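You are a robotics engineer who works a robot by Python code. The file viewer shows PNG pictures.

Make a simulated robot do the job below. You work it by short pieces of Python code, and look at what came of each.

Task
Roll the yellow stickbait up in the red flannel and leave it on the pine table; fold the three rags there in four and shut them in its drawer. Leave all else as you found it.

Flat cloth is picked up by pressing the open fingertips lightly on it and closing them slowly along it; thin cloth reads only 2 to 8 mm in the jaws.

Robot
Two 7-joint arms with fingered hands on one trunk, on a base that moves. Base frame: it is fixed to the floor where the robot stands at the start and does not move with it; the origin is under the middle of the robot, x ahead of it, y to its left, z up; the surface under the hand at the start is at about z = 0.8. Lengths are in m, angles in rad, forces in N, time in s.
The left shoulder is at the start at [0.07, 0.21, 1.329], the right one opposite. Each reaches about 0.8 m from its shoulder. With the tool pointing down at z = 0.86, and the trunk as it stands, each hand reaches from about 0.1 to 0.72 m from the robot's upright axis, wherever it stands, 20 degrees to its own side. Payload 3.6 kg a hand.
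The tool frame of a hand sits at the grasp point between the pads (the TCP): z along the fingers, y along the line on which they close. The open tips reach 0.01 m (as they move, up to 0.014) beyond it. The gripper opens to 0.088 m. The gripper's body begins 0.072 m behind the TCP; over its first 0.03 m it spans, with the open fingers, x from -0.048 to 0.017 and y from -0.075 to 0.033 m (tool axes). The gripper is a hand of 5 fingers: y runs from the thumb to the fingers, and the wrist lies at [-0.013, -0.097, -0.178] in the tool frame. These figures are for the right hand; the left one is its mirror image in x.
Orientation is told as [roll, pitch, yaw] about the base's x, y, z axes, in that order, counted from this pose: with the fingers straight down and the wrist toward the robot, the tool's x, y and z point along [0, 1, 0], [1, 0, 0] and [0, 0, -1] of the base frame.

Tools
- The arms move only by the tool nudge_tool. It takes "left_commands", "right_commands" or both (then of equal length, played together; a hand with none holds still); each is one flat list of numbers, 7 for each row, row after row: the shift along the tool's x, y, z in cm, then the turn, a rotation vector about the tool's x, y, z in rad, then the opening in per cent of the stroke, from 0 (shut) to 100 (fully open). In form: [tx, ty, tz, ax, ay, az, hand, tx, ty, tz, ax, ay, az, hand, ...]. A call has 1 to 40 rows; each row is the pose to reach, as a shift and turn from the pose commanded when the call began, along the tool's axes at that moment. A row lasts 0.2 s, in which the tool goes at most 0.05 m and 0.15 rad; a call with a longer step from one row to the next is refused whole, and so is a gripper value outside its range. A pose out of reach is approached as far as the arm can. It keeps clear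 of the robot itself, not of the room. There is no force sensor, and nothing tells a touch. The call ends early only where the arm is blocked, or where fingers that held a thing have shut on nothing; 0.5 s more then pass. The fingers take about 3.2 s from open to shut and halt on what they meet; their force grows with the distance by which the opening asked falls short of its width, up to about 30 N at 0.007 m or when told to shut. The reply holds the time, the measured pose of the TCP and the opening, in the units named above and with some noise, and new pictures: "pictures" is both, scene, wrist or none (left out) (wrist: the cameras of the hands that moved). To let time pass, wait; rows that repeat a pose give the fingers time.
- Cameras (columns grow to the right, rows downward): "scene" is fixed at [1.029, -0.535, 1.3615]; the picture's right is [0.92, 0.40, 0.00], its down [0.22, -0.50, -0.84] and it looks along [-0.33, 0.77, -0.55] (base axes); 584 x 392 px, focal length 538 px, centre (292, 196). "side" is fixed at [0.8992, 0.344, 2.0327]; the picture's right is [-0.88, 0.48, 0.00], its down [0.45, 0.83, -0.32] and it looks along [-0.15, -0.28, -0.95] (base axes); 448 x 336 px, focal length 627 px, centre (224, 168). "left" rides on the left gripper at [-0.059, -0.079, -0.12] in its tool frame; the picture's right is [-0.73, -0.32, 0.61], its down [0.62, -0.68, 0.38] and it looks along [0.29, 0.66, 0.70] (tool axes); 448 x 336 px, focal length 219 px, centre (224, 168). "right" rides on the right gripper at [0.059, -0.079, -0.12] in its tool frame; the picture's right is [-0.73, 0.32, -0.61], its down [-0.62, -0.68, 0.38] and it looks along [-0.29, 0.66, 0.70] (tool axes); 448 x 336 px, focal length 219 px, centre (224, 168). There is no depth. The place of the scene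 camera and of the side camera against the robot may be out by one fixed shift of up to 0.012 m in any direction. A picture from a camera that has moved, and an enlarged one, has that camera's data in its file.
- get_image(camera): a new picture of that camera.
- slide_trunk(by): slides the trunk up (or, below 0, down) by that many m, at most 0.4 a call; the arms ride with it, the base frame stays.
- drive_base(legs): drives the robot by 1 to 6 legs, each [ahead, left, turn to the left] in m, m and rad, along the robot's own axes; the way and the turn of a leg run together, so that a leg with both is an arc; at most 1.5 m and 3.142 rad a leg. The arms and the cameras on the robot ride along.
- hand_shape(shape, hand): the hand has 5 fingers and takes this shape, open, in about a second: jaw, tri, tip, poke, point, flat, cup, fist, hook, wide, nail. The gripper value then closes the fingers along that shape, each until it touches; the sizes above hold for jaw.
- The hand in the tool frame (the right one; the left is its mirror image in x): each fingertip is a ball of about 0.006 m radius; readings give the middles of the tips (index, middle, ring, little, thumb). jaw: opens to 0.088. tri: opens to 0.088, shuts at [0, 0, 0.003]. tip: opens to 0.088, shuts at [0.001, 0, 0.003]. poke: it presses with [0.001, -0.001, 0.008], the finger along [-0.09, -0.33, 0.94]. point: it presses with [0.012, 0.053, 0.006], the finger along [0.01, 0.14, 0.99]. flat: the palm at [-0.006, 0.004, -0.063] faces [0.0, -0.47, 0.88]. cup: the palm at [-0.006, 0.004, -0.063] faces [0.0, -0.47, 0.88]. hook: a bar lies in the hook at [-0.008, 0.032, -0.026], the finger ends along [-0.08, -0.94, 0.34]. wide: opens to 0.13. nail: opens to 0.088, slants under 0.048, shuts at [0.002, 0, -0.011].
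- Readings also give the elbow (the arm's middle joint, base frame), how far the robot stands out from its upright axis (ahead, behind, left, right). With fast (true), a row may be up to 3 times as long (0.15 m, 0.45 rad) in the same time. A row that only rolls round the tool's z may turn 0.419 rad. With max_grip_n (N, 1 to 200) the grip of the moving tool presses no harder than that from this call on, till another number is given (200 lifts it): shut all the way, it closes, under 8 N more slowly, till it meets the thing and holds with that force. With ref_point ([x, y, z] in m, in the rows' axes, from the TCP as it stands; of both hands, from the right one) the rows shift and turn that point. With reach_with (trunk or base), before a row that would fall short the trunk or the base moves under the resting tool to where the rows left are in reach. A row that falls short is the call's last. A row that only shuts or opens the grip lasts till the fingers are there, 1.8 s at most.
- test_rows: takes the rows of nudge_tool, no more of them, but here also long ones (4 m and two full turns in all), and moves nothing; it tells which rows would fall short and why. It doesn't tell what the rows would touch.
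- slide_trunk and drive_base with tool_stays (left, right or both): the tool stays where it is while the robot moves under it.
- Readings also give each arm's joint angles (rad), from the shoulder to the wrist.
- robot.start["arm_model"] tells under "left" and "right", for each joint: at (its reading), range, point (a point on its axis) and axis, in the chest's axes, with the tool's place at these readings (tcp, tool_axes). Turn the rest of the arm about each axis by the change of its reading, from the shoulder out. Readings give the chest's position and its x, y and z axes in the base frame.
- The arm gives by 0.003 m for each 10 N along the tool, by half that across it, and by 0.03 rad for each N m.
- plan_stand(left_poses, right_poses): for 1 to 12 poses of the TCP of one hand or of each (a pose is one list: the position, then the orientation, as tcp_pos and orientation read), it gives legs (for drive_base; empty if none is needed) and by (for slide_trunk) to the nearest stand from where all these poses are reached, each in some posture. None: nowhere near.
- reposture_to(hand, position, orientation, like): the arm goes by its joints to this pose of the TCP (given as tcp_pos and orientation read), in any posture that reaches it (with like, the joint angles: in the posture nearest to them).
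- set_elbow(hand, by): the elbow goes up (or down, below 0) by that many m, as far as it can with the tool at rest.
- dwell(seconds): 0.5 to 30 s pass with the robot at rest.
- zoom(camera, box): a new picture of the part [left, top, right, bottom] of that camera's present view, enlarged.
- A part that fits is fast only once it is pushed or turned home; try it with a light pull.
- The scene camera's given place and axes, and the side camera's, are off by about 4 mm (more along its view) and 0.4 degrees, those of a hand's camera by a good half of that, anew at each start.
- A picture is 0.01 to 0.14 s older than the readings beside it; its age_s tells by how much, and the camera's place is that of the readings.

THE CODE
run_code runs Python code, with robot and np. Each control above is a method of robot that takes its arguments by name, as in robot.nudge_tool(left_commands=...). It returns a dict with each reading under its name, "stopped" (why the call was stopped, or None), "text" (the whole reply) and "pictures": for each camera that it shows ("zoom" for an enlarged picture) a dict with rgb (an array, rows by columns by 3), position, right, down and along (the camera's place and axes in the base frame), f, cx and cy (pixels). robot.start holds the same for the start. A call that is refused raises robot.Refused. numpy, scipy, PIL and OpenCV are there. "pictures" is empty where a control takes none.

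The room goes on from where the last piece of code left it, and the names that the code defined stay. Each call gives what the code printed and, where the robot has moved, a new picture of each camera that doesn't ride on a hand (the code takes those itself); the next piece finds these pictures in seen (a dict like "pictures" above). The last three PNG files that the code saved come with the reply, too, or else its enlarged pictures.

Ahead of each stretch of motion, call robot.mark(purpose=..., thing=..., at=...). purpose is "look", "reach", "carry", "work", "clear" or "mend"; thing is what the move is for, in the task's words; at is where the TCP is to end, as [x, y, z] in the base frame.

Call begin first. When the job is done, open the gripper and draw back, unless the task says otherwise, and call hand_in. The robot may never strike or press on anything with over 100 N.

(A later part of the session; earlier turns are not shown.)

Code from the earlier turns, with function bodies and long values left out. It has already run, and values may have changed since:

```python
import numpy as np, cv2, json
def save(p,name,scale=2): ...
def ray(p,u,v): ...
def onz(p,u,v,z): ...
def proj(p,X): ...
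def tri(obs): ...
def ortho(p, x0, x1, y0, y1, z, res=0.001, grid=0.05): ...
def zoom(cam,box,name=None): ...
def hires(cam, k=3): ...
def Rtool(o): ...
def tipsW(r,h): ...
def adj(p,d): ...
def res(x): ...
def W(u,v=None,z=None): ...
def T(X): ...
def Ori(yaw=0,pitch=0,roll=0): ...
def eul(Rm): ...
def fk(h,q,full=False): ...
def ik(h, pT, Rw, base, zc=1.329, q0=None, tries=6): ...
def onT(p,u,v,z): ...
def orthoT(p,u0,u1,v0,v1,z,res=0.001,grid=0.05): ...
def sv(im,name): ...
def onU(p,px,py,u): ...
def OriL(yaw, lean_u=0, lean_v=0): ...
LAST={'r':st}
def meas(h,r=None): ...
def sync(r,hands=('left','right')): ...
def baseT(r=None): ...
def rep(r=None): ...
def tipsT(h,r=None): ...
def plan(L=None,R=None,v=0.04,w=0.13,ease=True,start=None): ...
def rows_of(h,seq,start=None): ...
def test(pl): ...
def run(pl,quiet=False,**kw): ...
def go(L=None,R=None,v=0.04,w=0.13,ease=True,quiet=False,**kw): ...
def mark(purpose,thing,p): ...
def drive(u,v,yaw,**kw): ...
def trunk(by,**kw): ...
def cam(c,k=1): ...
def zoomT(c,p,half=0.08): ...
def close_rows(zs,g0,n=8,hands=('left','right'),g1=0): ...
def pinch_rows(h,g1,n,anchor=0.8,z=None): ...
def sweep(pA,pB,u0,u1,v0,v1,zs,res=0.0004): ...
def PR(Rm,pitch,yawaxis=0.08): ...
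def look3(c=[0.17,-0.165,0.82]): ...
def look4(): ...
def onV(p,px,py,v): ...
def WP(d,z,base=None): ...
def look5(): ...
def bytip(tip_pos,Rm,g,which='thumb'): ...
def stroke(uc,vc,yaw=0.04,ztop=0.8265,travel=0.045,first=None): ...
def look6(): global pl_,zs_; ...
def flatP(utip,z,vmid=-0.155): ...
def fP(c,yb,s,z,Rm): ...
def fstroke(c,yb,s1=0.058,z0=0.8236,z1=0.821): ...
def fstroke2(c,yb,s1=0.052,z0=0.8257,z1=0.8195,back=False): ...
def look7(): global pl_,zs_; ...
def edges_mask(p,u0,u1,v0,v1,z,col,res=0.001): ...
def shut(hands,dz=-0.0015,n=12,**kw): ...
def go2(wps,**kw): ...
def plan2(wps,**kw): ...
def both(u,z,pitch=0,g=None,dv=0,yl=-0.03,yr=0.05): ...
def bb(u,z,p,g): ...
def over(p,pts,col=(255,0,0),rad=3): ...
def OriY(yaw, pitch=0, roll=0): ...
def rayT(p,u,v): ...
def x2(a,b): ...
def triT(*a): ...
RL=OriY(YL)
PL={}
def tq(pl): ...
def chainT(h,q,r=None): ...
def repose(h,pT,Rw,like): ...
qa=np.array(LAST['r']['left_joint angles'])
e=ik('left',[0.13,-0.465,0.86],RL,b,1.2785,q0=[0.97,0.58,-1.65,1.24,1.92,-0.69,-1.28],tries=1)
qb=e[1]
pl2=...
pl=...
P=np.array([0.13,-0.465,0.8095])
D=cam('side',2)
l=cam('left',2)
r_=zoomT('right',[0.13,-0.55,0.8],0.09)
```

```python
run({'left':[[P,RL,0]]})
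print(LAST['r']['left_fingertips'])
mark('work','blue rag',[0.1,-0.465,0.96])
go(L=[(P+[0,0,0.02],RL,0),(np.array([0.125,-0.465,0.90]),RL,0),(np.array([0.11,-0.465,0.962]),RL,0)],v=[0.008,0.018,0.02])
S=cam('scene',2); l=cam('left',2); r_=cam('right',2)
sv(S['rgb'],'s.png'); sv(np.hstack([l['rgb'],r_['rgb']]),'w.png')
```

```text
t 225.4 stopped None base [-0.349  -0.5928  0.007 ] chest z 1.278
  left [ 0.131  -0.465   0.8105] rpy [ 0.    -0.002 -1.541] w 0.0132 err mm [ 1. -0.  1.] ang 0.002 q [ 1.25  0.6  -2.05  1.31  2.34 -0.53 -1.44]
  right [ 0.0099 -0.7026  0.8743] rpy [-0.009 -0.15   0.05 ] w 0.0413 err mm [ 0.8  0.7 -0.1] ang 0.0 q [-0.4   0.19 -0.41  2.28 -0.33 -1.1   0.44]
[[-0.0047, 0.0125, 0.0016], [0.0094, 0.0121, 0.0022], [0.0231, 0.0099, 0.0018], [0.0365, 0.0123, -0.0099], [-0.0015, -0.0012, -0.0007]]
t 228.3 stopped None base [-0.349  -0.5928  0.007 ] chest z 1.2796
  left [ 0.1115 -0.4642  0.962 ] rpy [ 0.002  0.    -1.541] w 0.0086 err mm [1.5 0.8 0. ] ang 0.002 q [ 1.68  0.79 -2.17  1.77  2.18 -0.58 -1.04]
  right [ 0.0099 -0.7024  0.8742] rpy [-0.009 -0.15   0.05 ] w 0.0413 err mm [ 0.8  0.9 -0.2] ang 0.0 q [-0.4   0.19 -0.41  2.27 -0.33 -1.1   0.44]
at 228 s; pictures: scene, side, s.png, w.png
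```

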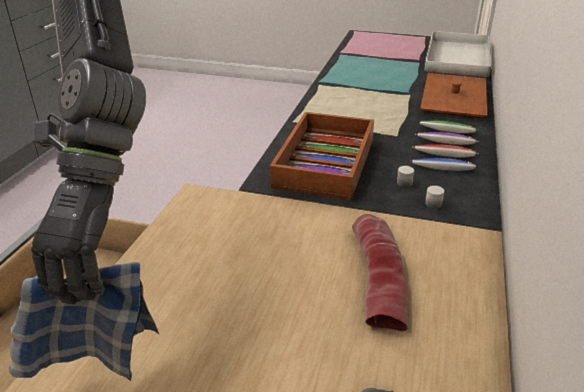

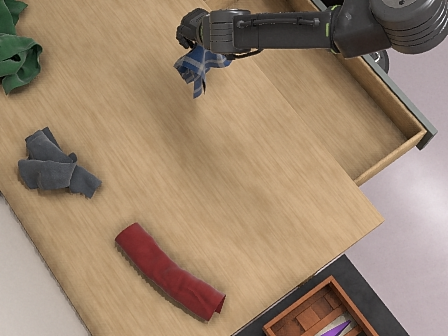

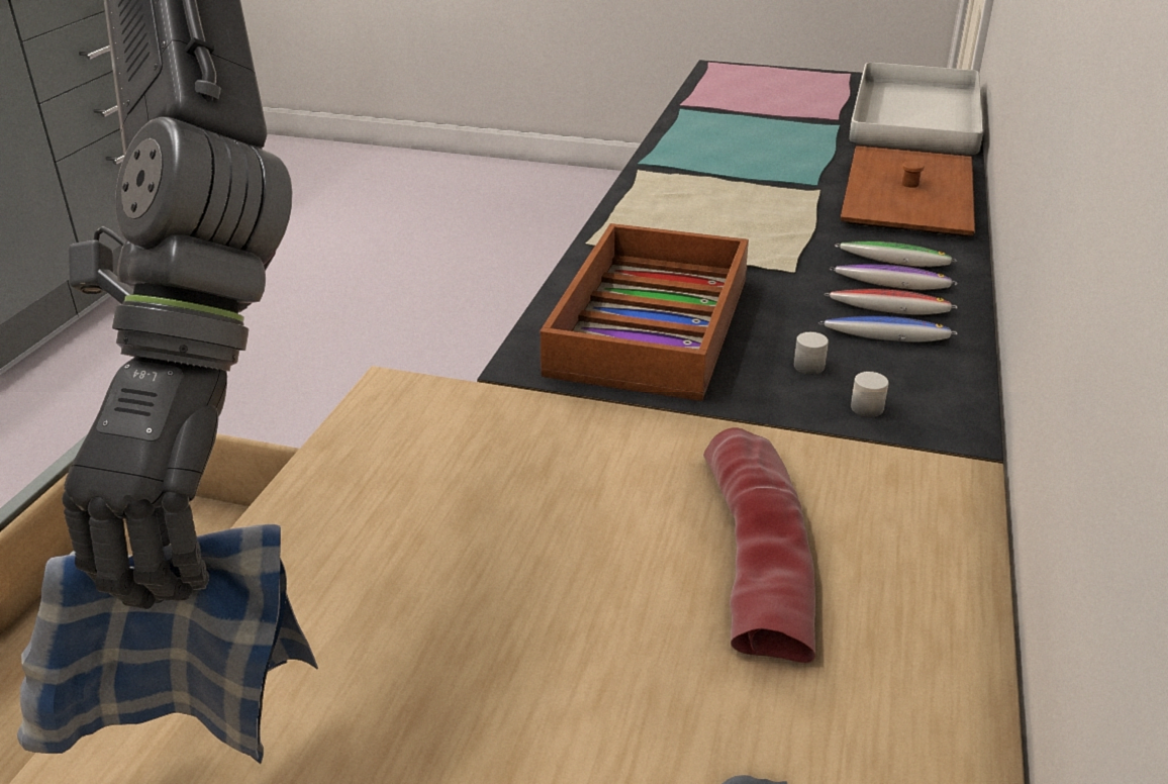

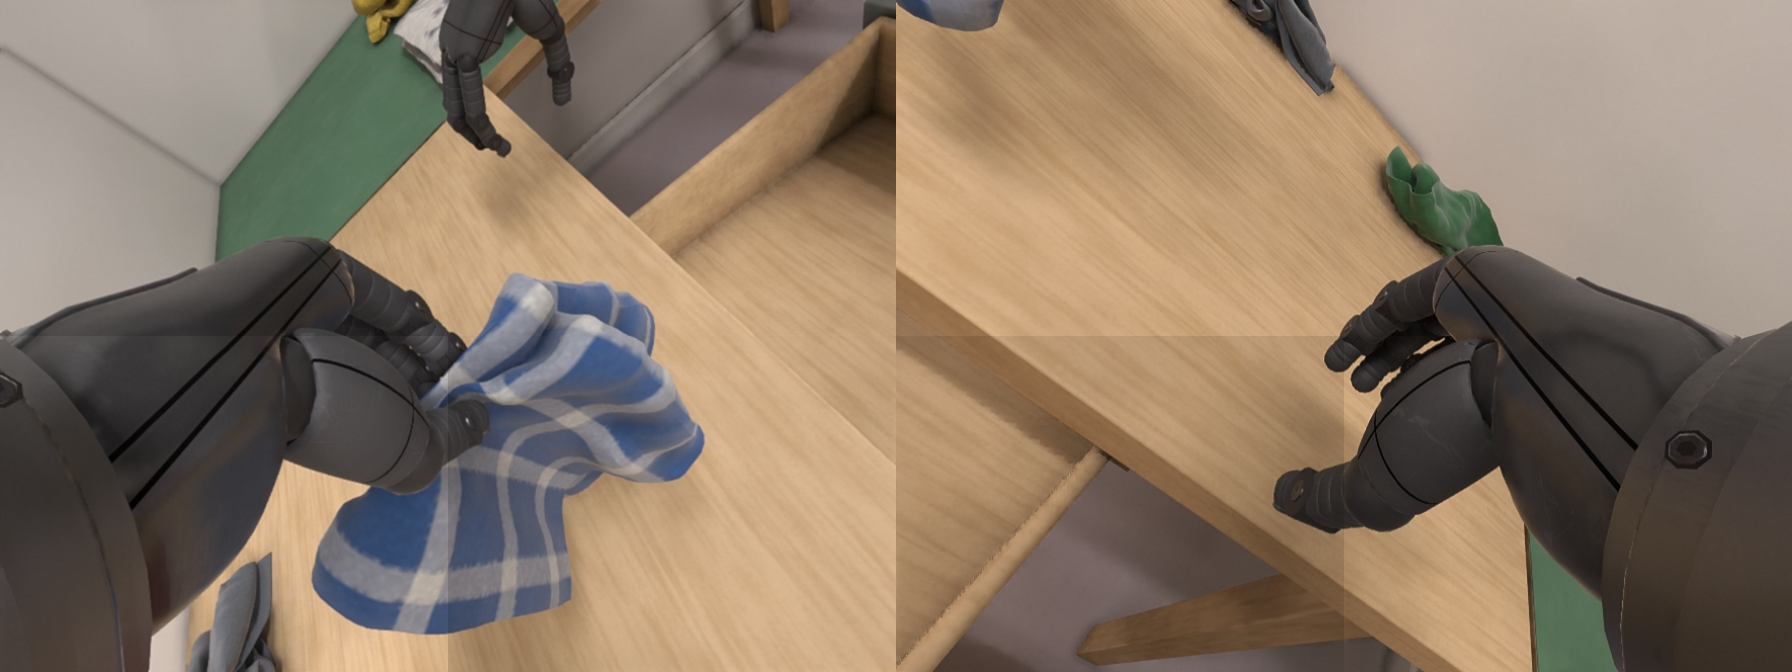

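```python
Dz=zoomT('side',[0.12,-0.465,0.9],0.11); Sz=zoomT('scene',[0.12,-0.465,0.9],0.12)
sv(cv2.resize(Dz['rgb'],None,fx=2,fy=2),'d.png'); sv(cv2.resize(Sz['rgb'],None,fx=2,fy=2),'s.png')
```

```text
at 228 s; pictures: d.png, s.png
```

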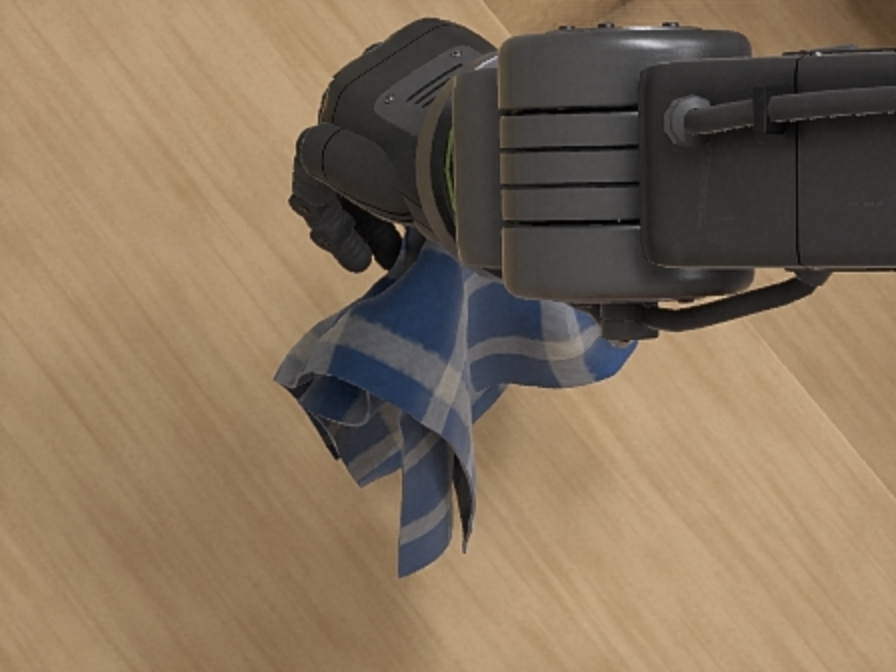

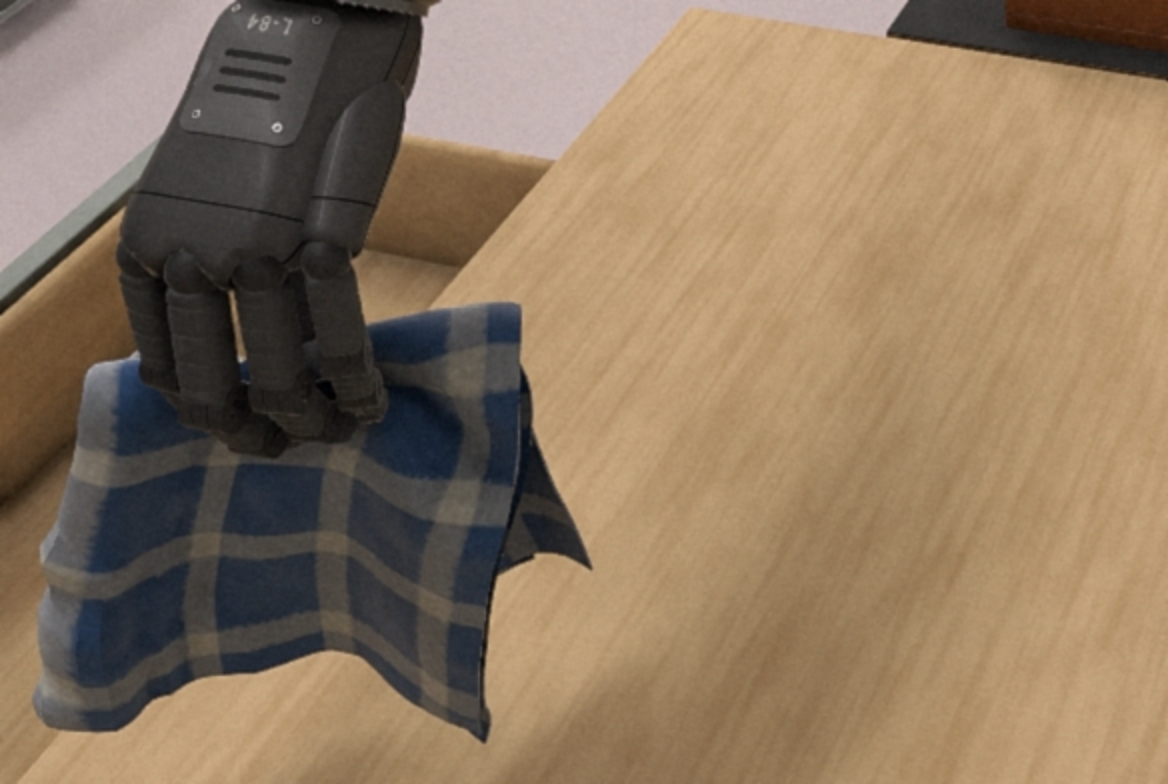

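```python
print('thumb-side inner corner',triT((Dz,400/2,576/2),(Sz,591/2,568/2)))
print('thumb-side outer corner',triT((Dz,465/2,552/2),(Sz,533/2,558/2)))
print('finger-side far corner',triT((Dz,360/2,486/2),(Sz,485/2,740/2)))
print('ridge far end',triT((Dz,276/2,380/2),(Sz,520/2,305/2)))
print('thumb-side near corner',triT((Dz,636/2,345/2),(l,703,435)))
print('finger-side near corner',triT((Sz,38/2,715/2),(l,655,318)))
```

```text
thumb-side inner corner (array([ 0.1728, -0.4209,  0.8591]), [array([ 0.2, -0.3]), array([0.3, 0.1])])
thumb-side outer corner (array([ 0.1488, -0.4178,  0.8534]), [array([ 0.2, -0.3]), array([0.4, 0.1])])
finger-side far corner (array([ 0.1569, -0.4705,  0.8271]), [array([ 0.5, -0.7]), array([0.9, 0.2])])
ridge far end (array([ 0.19  , -0.4436,  0.9918]), [array([ 6.2, -9.8]), array([12.2,  3. ])])
thumb-side near corner (array([ 0.0528, -0.4534,  0.8403]), [array([-0.4, -0.4]), array([0.8, 0.4])])
finger-side near corner (array([ 0.033 , -0.5155,  0.8508]), [array([2.5, 0. ]), array([ 0.6, -2.5])])
at 228 s; pictures: none, as the robot has not moved
```

```python
YD=-np.pi/2
def dl(v,z,p,g=0,u=-0.103): return (np.array([u,v,z]),OriY(YD,p),g)
carry=[(np.array([-0.02,-0.37,0.965]),OriY(YD,0.1),0),dl(-0.23,0.94,0.3,u=-0.098),dl(-0.152,0.875,0.45),dl(-0.152,0.828,0.45)]
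lay=[dl(-0.175,0.805,0.48),dl(-0.205,0.783,0.5),dl(-0.245,0.747,0.55),dl(-0.272,0.714,0.6)]
pl=plan(L=carry,v=[0.04,0.04,0.035,0.02]); print(tq(pl)); print(tq(plan(L=carry+lay)))
```

```text
(15, 'every row is in reach')
(18, 'every row is in reach')
at 228 s; pictures: scene, side
```

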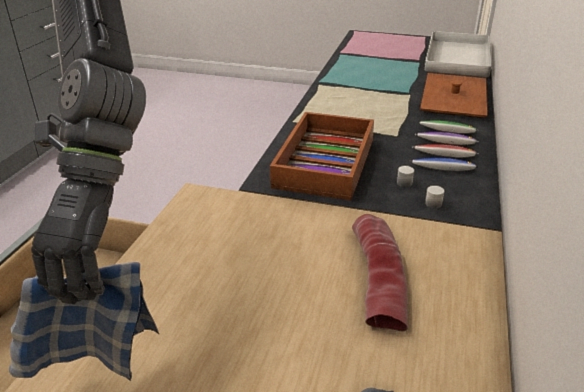

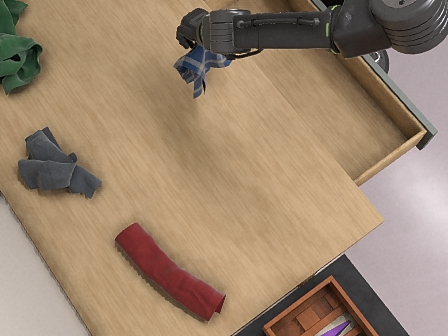

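```python
carry=[(np.array([-0.02,-0.37,0.965]),OriY(YD,0.1),0),dl(-0.235,0.935,0.3,u=-0.098),dl(-0.17,0.865,0.42),dl(-0.168,0.828,0.45)]
mark('carry','blue rag',[-0.103,-0.285,0.714])
go(L=carry,v=[0.04,0.04,0.03,0.018])
Dz=zoomT('side',[-0.1,-0.2,0.76],0.13); Sz=zoomT('scene',[-0.1,-0.2,0.76],0.13); l=cam('left',2)
sv(cv2.resize(Dz['rgb'],None,fx=2,fy=2),'d.png'); sv(cv2.resize(Sz['rgb'],None,fx=1.6,fy=1.6),'s.png'); sv(l['rgb'],'w.png')
```

```text
t 232.2 stopped None base [-0.349  -0.5928  0.007 ] chest z 1.2786
  left [-0.102  -0.1671  0.8275] rpy [-0.002  0.445 -1.571] w 0.0086 err mm [ 1.   0.9 -0.5] ang 0.005 q [ 1.38  1.55 -2.3   1.95  1.39 -0.65 -1.18]
  right [ 0.0097 -0.702   0.8744] rpy [-0.01 -0.15  0.05] w 0.0413 err mm [0.6 1.3 0. ] ang 0.001 q [-0.4   0.19 -0.41  2.27 -0.33 -1.1   0.44]
at 232 s; pictures: scene, side, d.png, s.png, w.png
```

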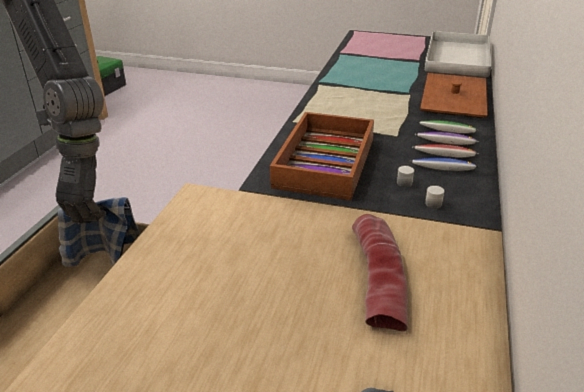

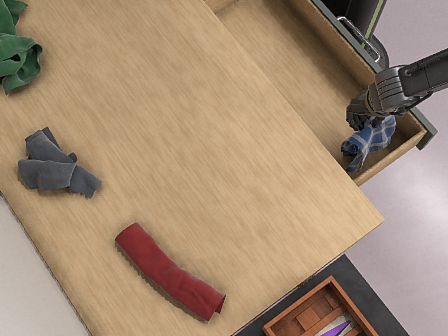

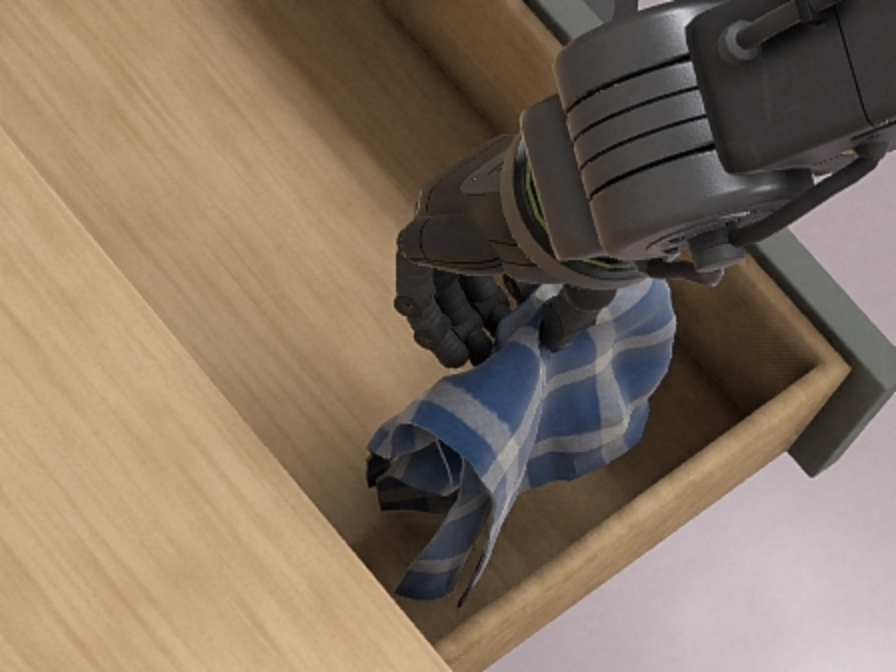

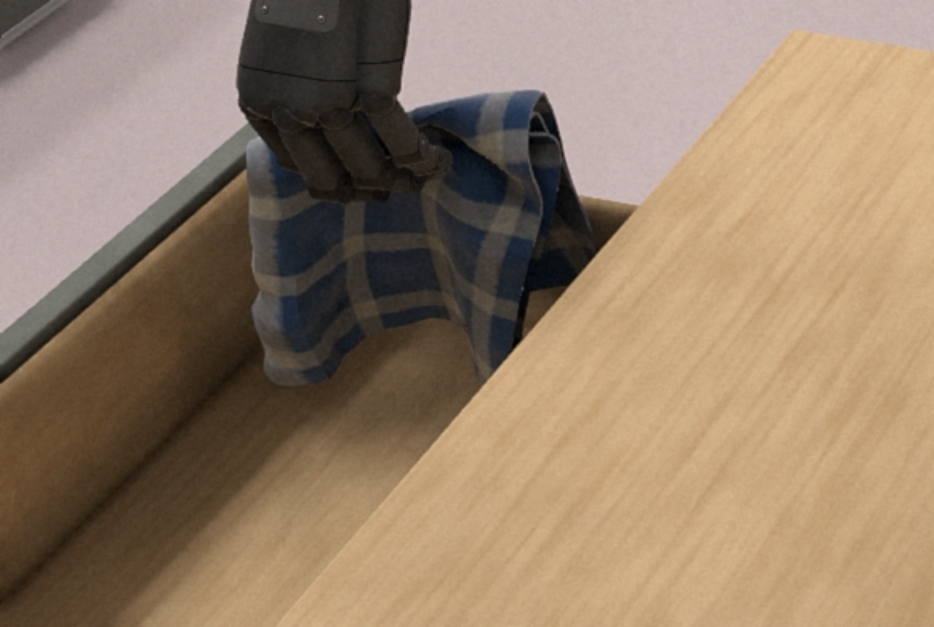

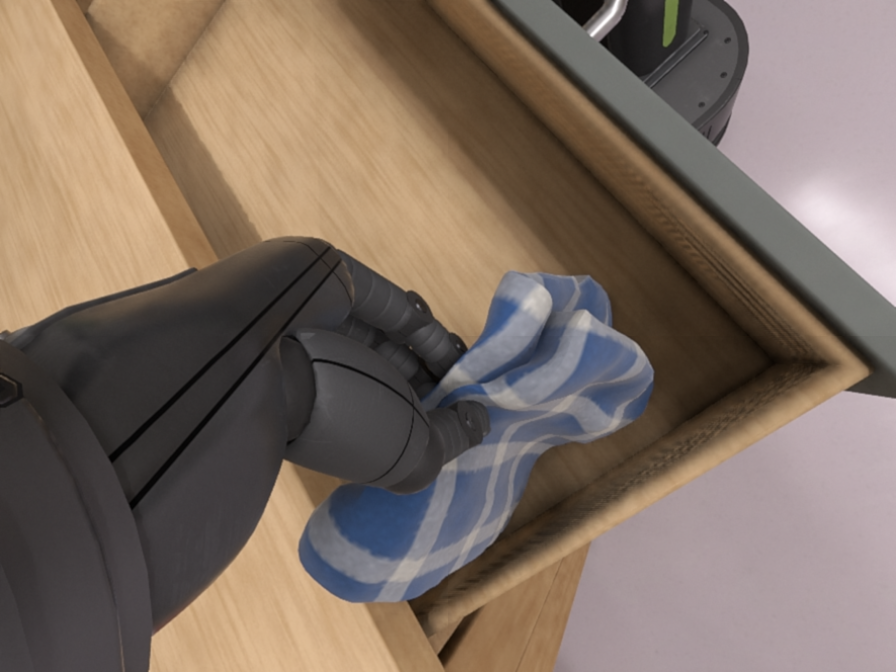

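```python
lay=[dl(-0.178,0.81,0.47),dl(-0.205,0.792,0.5),dl(-0.24,0.765,0.53)]
go(L=lay,v=0.014)
Dz=zoomT('side',[-0.1,-0.22,0.74],0.13); Sz=zoomT('scene',[-0.1,-0.22,0.74],0.13); l=cam('left',2)
sv(cv2.resize(Dz['rgb'],None,fx=2,fy=2),'d.png'); sv(cv2.resize(Sz['rgb'],None,fx=1.6,fy=1.6),'s.png'); sv(l['rgb'],'w.png')
```

```text
t 234.5 stopped None base [-0.349  -0.5928  0.007 ] chest z 1.2791
  left [-0.1024 -0.2393  0.7645] rpy [-0.002  0.524 -1.571] w 0.0086 err mm [ 0.6  0.7 -0.5] ang 0.006 q [ 0.99  1.24 -2.1   1.93  0.88 -0.61 -0.55]
  right [ 0.0099 -0.7019  0.8743] rpy [-0.01 -0.15  0.05] w 0.0413 err mm [ 0.8  1.4 -0.1] ang 0.001 q [-0.4   0.19 -0.41  2.27 -0.33 -1.1   0.44]
at 235 s; pictures: scene, side, d.png, s.png, w.png
```

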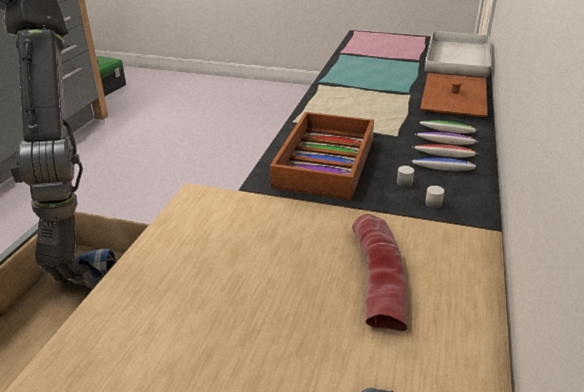

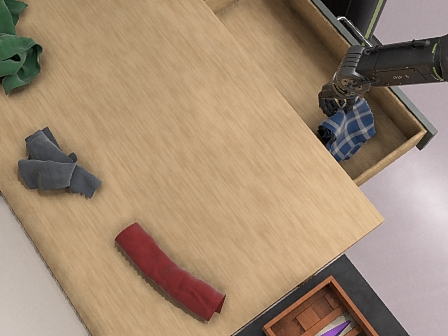

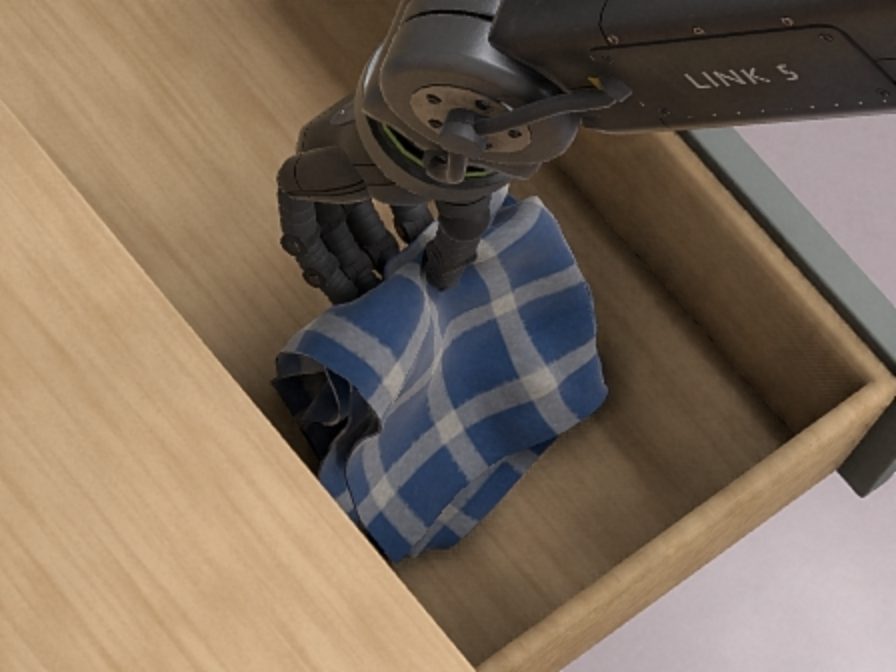

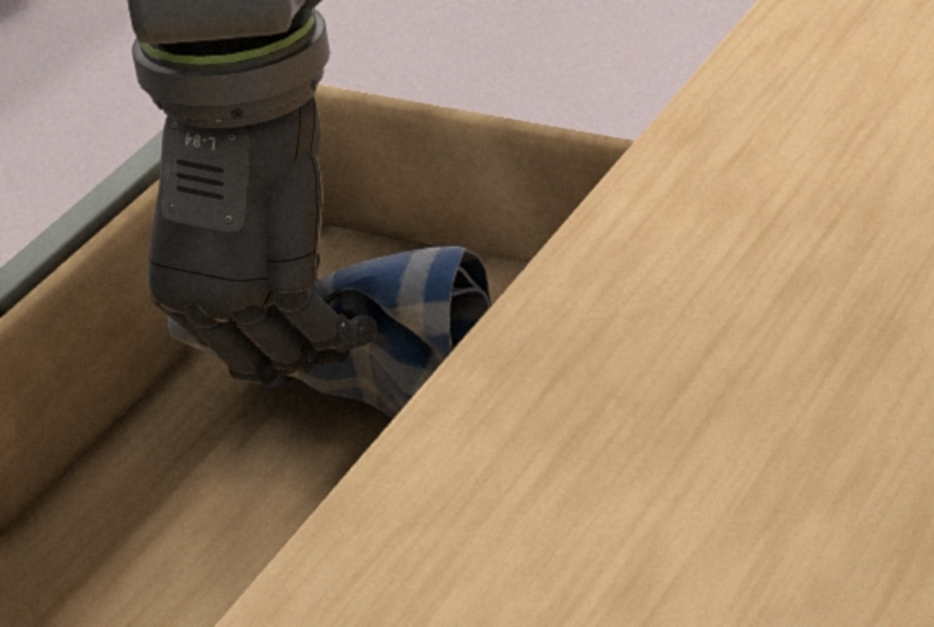

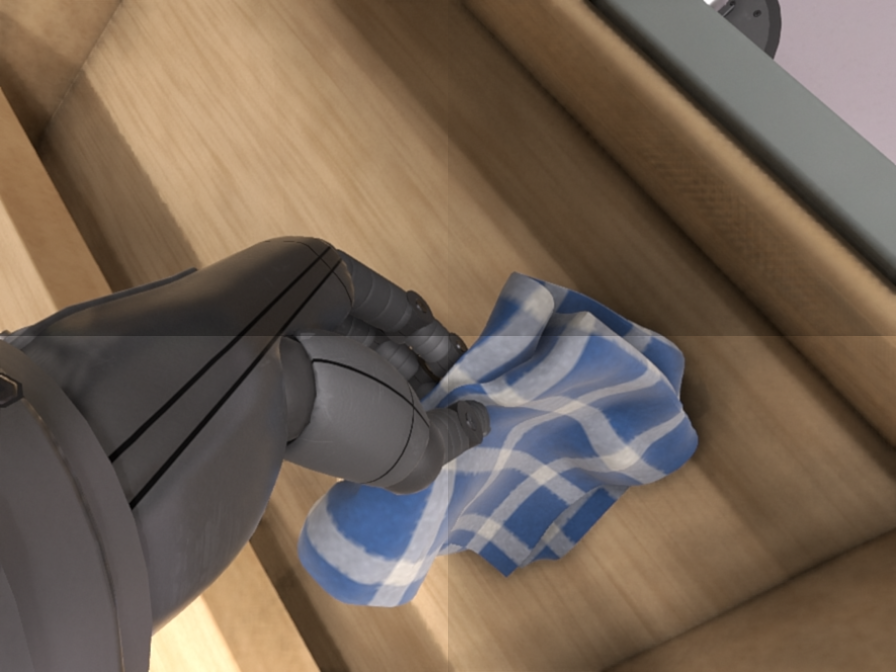

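```python
go(L=[dl(-0.272,0.737,0.57),dl(-0.293,0.713,0.6)],v=0.014)
Dz=zoomT('side',[-0.1,-0.25,0.72],0.13); Sz=zoomT('scene',[-0.1,-0.25,0.72],0.13); l=cam('left',2)
sv(cv2.resize(Dz['rgb'],None,fx=2,fy=2),'d.png'); sv(cv2.resize(Sz['rgb'],None,fx=1.6,fy=1.6),'s.png'); sv(l['rgb'],'w.png'); print(tipsT('left'))
```

```text
t 236.4 stopped None base [-0.349  -0.5928  0.007 ] chest z 1.2791
  left [-0.102  -0.2922  0.7126] rpy [-0.005  0.597 -1.569] w 0.0086 err mm [ 1.   0.8 -0.4] ang 0.007 q [ 0.83  0.99 -2.03  1.8   0.67 -0.72 -0.25]
  right [ 0.01   -0.7021  0.8742] rpy [-0.01 -0.15  0.05] w 0.0413 err mm [ 1.   1.2 -0.2] ang 0.001 q [-0.4   0.19 -0.41  2.27 -0.33 -1.1   0.44]
[[-0.1078 -0.3006  0.7036]
 [-0.093  -0.2994  0.7042]
 [-0.0784 -0.2988  0.7078]
 [-0.0656 -0.3053  0.7147]
 [-0.1043 -0.2905  0.7139]]
at 236 s; pictures: scene, side, d.png, s.png, w.png
```

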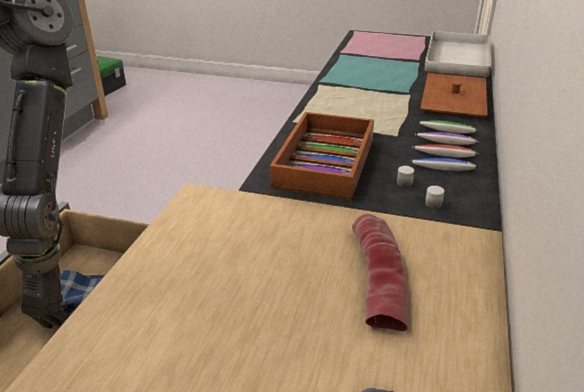

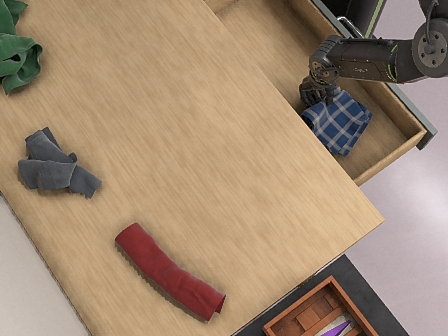

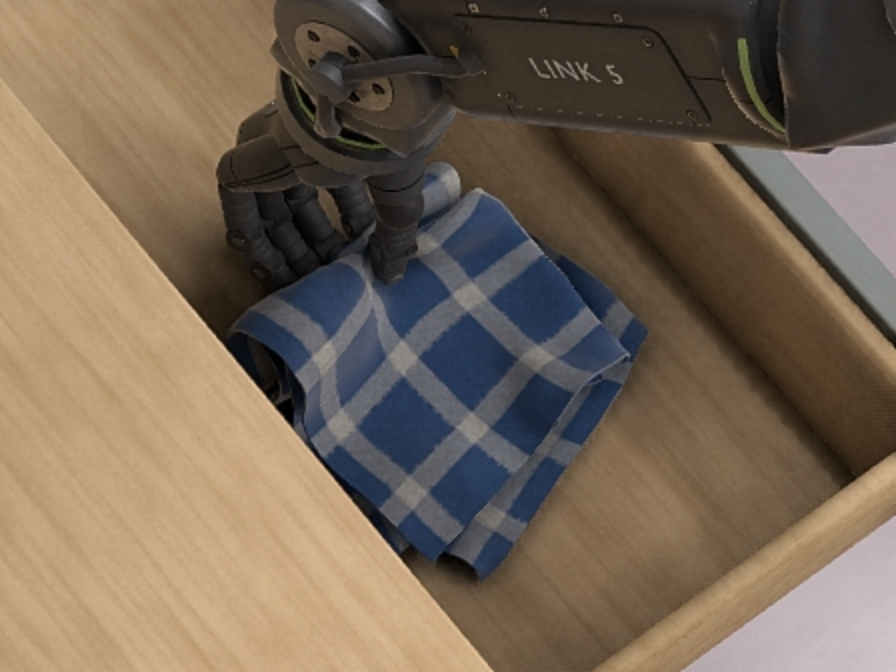

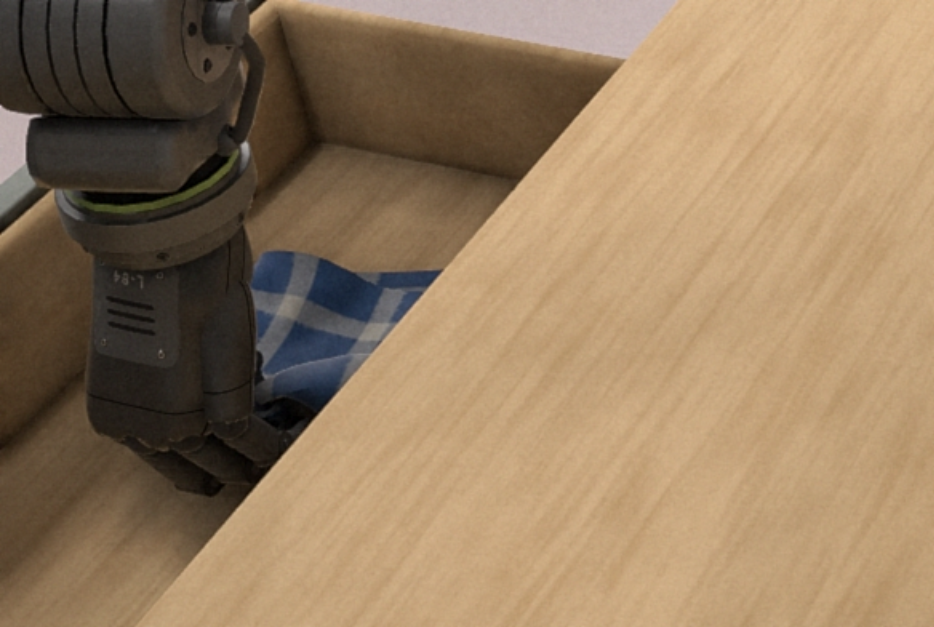

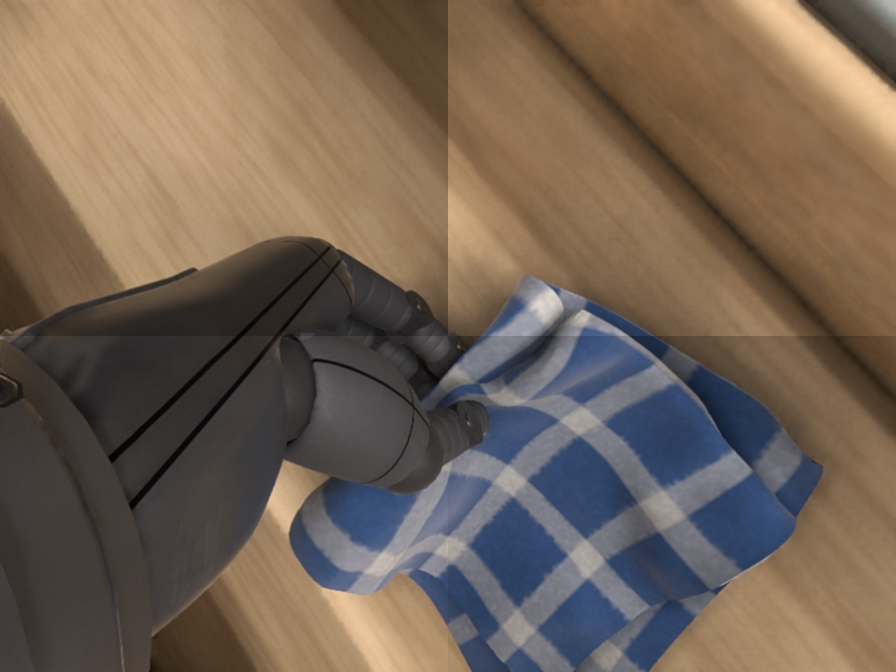

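```python
rep()
rel=[dl(-0.298,0.716,0.58,16),dl(-0.31,0.721,0.52,30),dl(-0.335,0.738,0.4,38),dl(-0.35,0.80,0.2,45)]
pl=plan(L=rel,v=[0.008,0.01,0.015,0.03]); print(tq(pl))
```

```text
t 236.4 stopped None base [-0.349  -0.5928  0.007 ] chest z 1.2791
  left [-0.102  -0.2922  0.7126] rpy [-0.005  0.597 -1.569] w 0.0086 err mm [ 1.   0.8 -0.4] ang 0.007 q [ 0.83  0.99 -2.03  1.8   0.67 -0.72 -0.25]
  right [ 0.01   -0.7021  0.8742] rpy [-0.01 -0.15  0.05] w 0.0413 err mm [ 1.   1.2 -0.2] ang 0.001 q [-0.4   0.19 -0.41  2.27 -0.33 -1.1   0.44]
(10, 'every row is in reach')
at 236 s; pictures: scene, side
```

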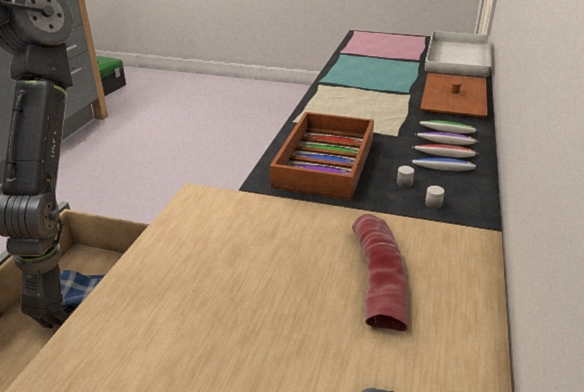

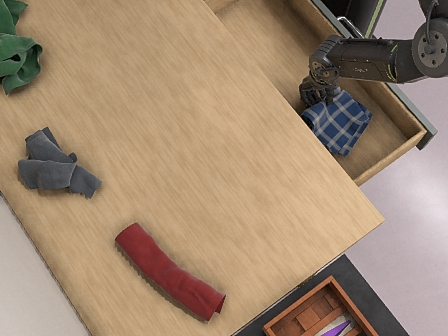

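```python
mark('clear','blue rag',[-0.103,-0.35,0.80])
rel=[dl(-0.295,0.715,0.6,22),dl(-0.305,0.72,0.55,32),dl(-0.335,0.733,0.42,38),dl(-0.355,0.80,0.2,45)]
pl=plan(L=rel,v=[0.008,0.01,0.012,0.03]); run(pl)
Dz=zoomT('side',[-0.1,-0.25,0.72],0.13); Sz=zoomT('scene',[-0.1,-0.25,0.72],0.13); l=cam('left',2)
sv(cv2.resize(Dz['rgb'],None,fx=2,fy=2),'d.png'); sv(cv2.resize(Sz['rgb'],None,fx=1.6,fy=1.6),'s.png'); sv(l['rgb'],'w.png')
```

```text
t 239.8 stopped None base [-0.349  -0.5928  0.007 ] chest z 1.2785
  left [-0.1017 -0.3541  0.8   ] rpy [ 0.005  0.199 -1.568] w 0.0393 err mm [1.3 0.9 0. ] ang 0.005 q [ 1.05  1.2  -2.1   2.08  1.02 -0.46 -0.55]
  right [ 0.0099 -0.7021  0.8743] rpy [-0.01 -0.15  0.05] w 0.0413 err mm [ 0.9  1.2 -0.1] ang 0.001 q [-0.4   0.19 -0.41  2.27 -0.33 -1.1   0.44]
at 240 s; pictures: scene, side, d.png, s.png, w.png
```

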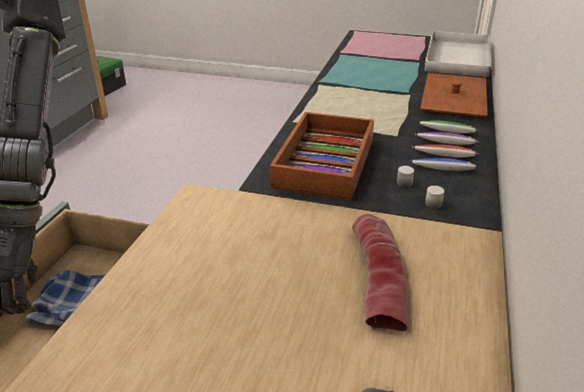

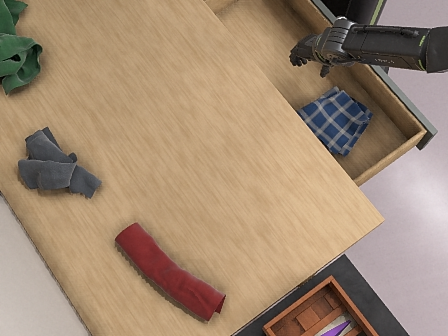

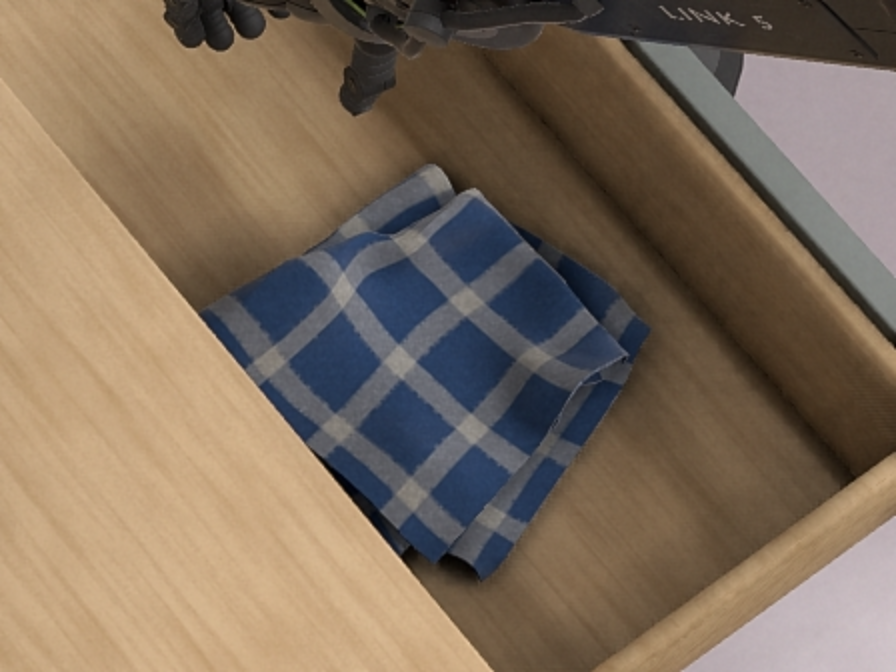

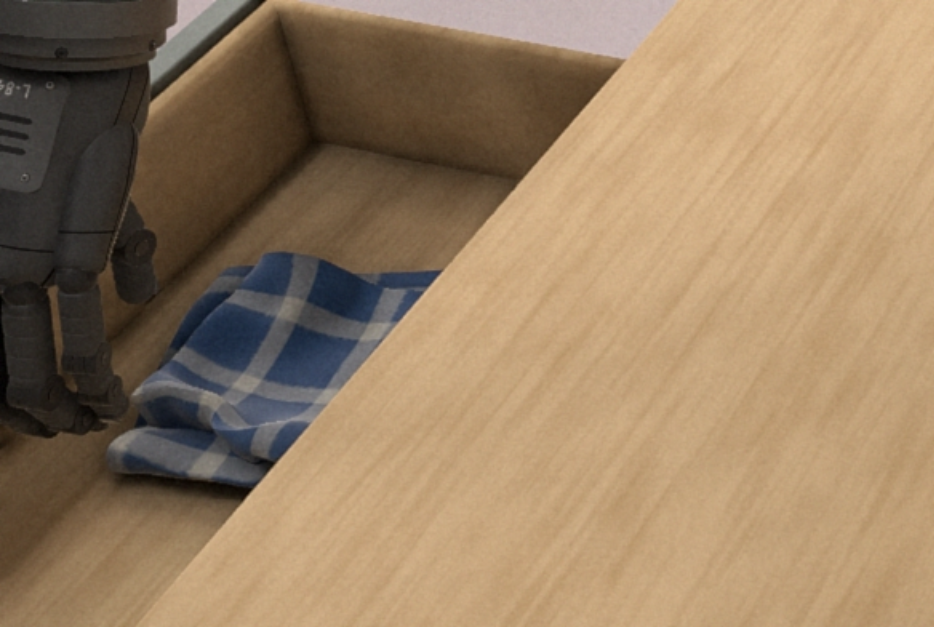

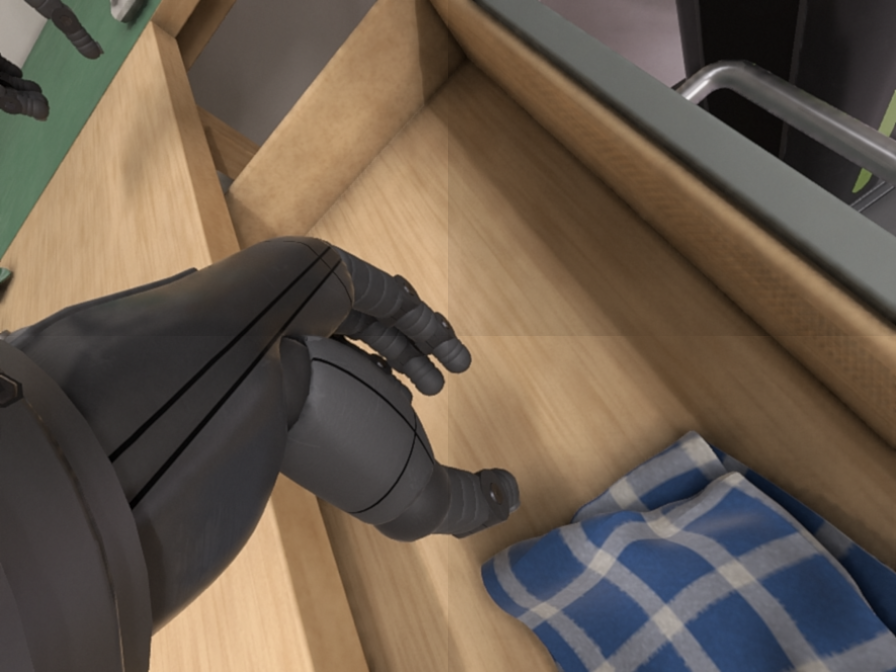

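```python
sv(orthoT(Dz,-0.22,0.02,-0.38,-0.09,0.70,res=0.0004),'o.png')
Gz=zoomT('side',[0.48,-0.48,0.81],0.09); sv(cv2.resize(Gz['rgb'],None,fx=2.4,fy=2.4,interpolation=cv2.INTER_CUBIC),'g.png')
sv(orthoT(Gz,0.39,0.59,-0.61,-0.36,0.81,res=0.0003),'g2.png')
```

```text
at 240 s; pictures: o.png, g.png, g2.png
```

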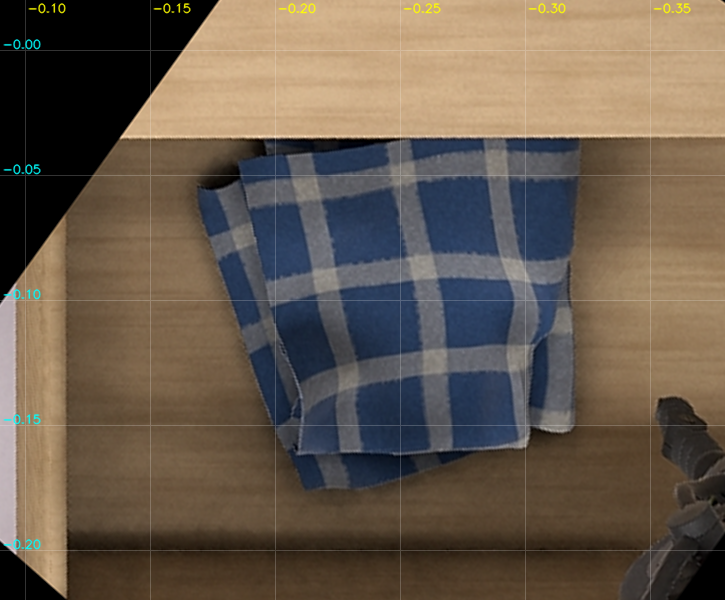

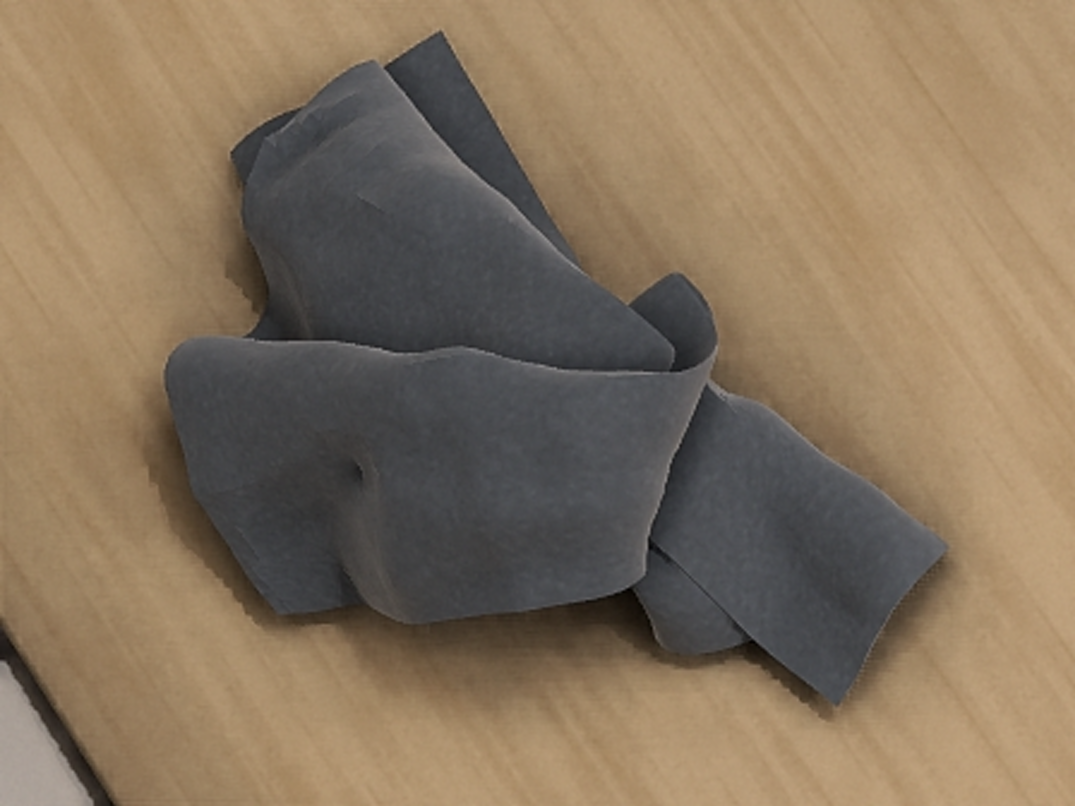

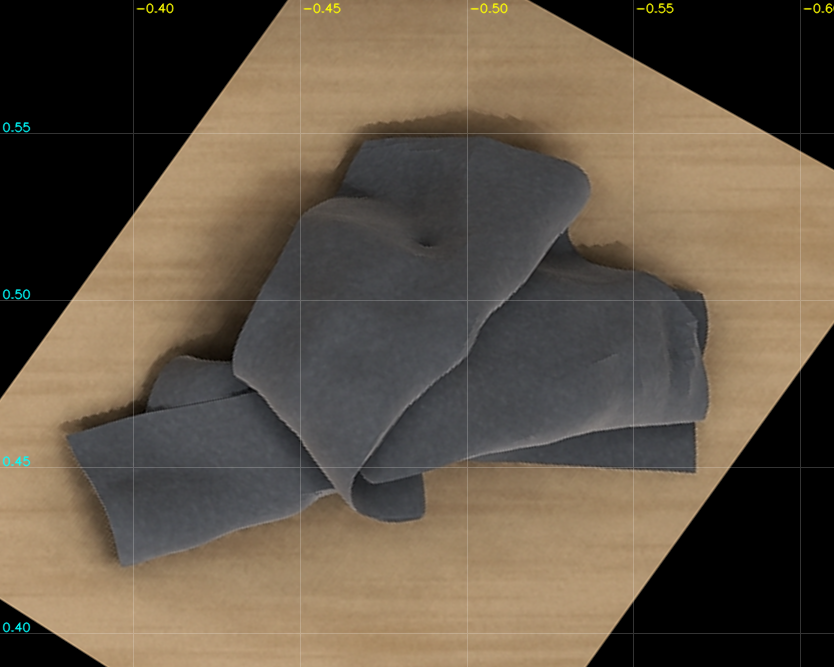

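```python
b=baseT()
def boxpts(u0,u1,v0,v1,zs):
    return [[b[0]+u,b[1]+v,z] for u in (u0,u1) for v in (v0,v1) for z in zs]
l=cam('left',2); D=cam('side',2)
im=l['rgb'].astype(np.uint8).copy()
for du,col in ((0.0,(255,0,0)),(-0.05,(0,255,0)),(0.05,(0,128,255))):
    for dv in (-0.08,0,0.08):
        a=proj(l,W(np.array([b[0]+du,b[1]+dv,0.7]))); c=proj(l,W(np.array([b[0]+du,b[1]+dv,0.4])))
        cv2.line(im,tuple(np.round(a).astype(int)),tuple(np.round(c).astype(int)),col,1)
sv(im,'w.png'); sv(D['rgb'],'d.png')
for px in ((683,40),(700,130),(803,20),(787,160)):
    o,d=rayT(l,*px); print(o,d, [np.round(o+d*(u-o[0])/d[0]-[b[0],b[1],0],3) for u in (b[0]+0.03,b[0],b[0]-0.03,b[0]-0.06)])
```

```text
[-0.1627 -0.3002  0.9329] [-0.3899 -0.5875 -0.7091] [array([0.03 , 0.057, 0.649]), array([0.   , 0.012, 0.594]), array([-0.03 , -0.033,  0.54 ]), array([-0.06 , -0.078,  0.485])]
[-0.1627 -0.3002  0.9329] [-0.3329 -0.4866 -0.8077] [array([0.03 , 0.064, 0.554]), array([0.   , 0.02 , 0.481]), array([-0.03 , -0.023,  0.408]), array([-0.06 , -0.067,  0.335])]
[-0.1627 -0.3002  0.9329] [-0.5026 -0.468  -0.7269] [array([0.03 , 0.147, 0.707]), array([0.   , 0.119, 0.664]), array([-0.03 ,  0.091,  0.62 ]), array([-0.06 ,  0.063,  0.577])]
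[-0.1627 -0.3002  0.9329] [-0.3886 -0.3533 -0.851 ] [array([0.03 , 0.151, 0.591]), array([0.   , 0.123, 0.525]), array([-0.03 ,  0.096,  0.459]), array([-0.06 ,  0.069,  0.394])]
at 240 s; pictures: w.png, d.png
```

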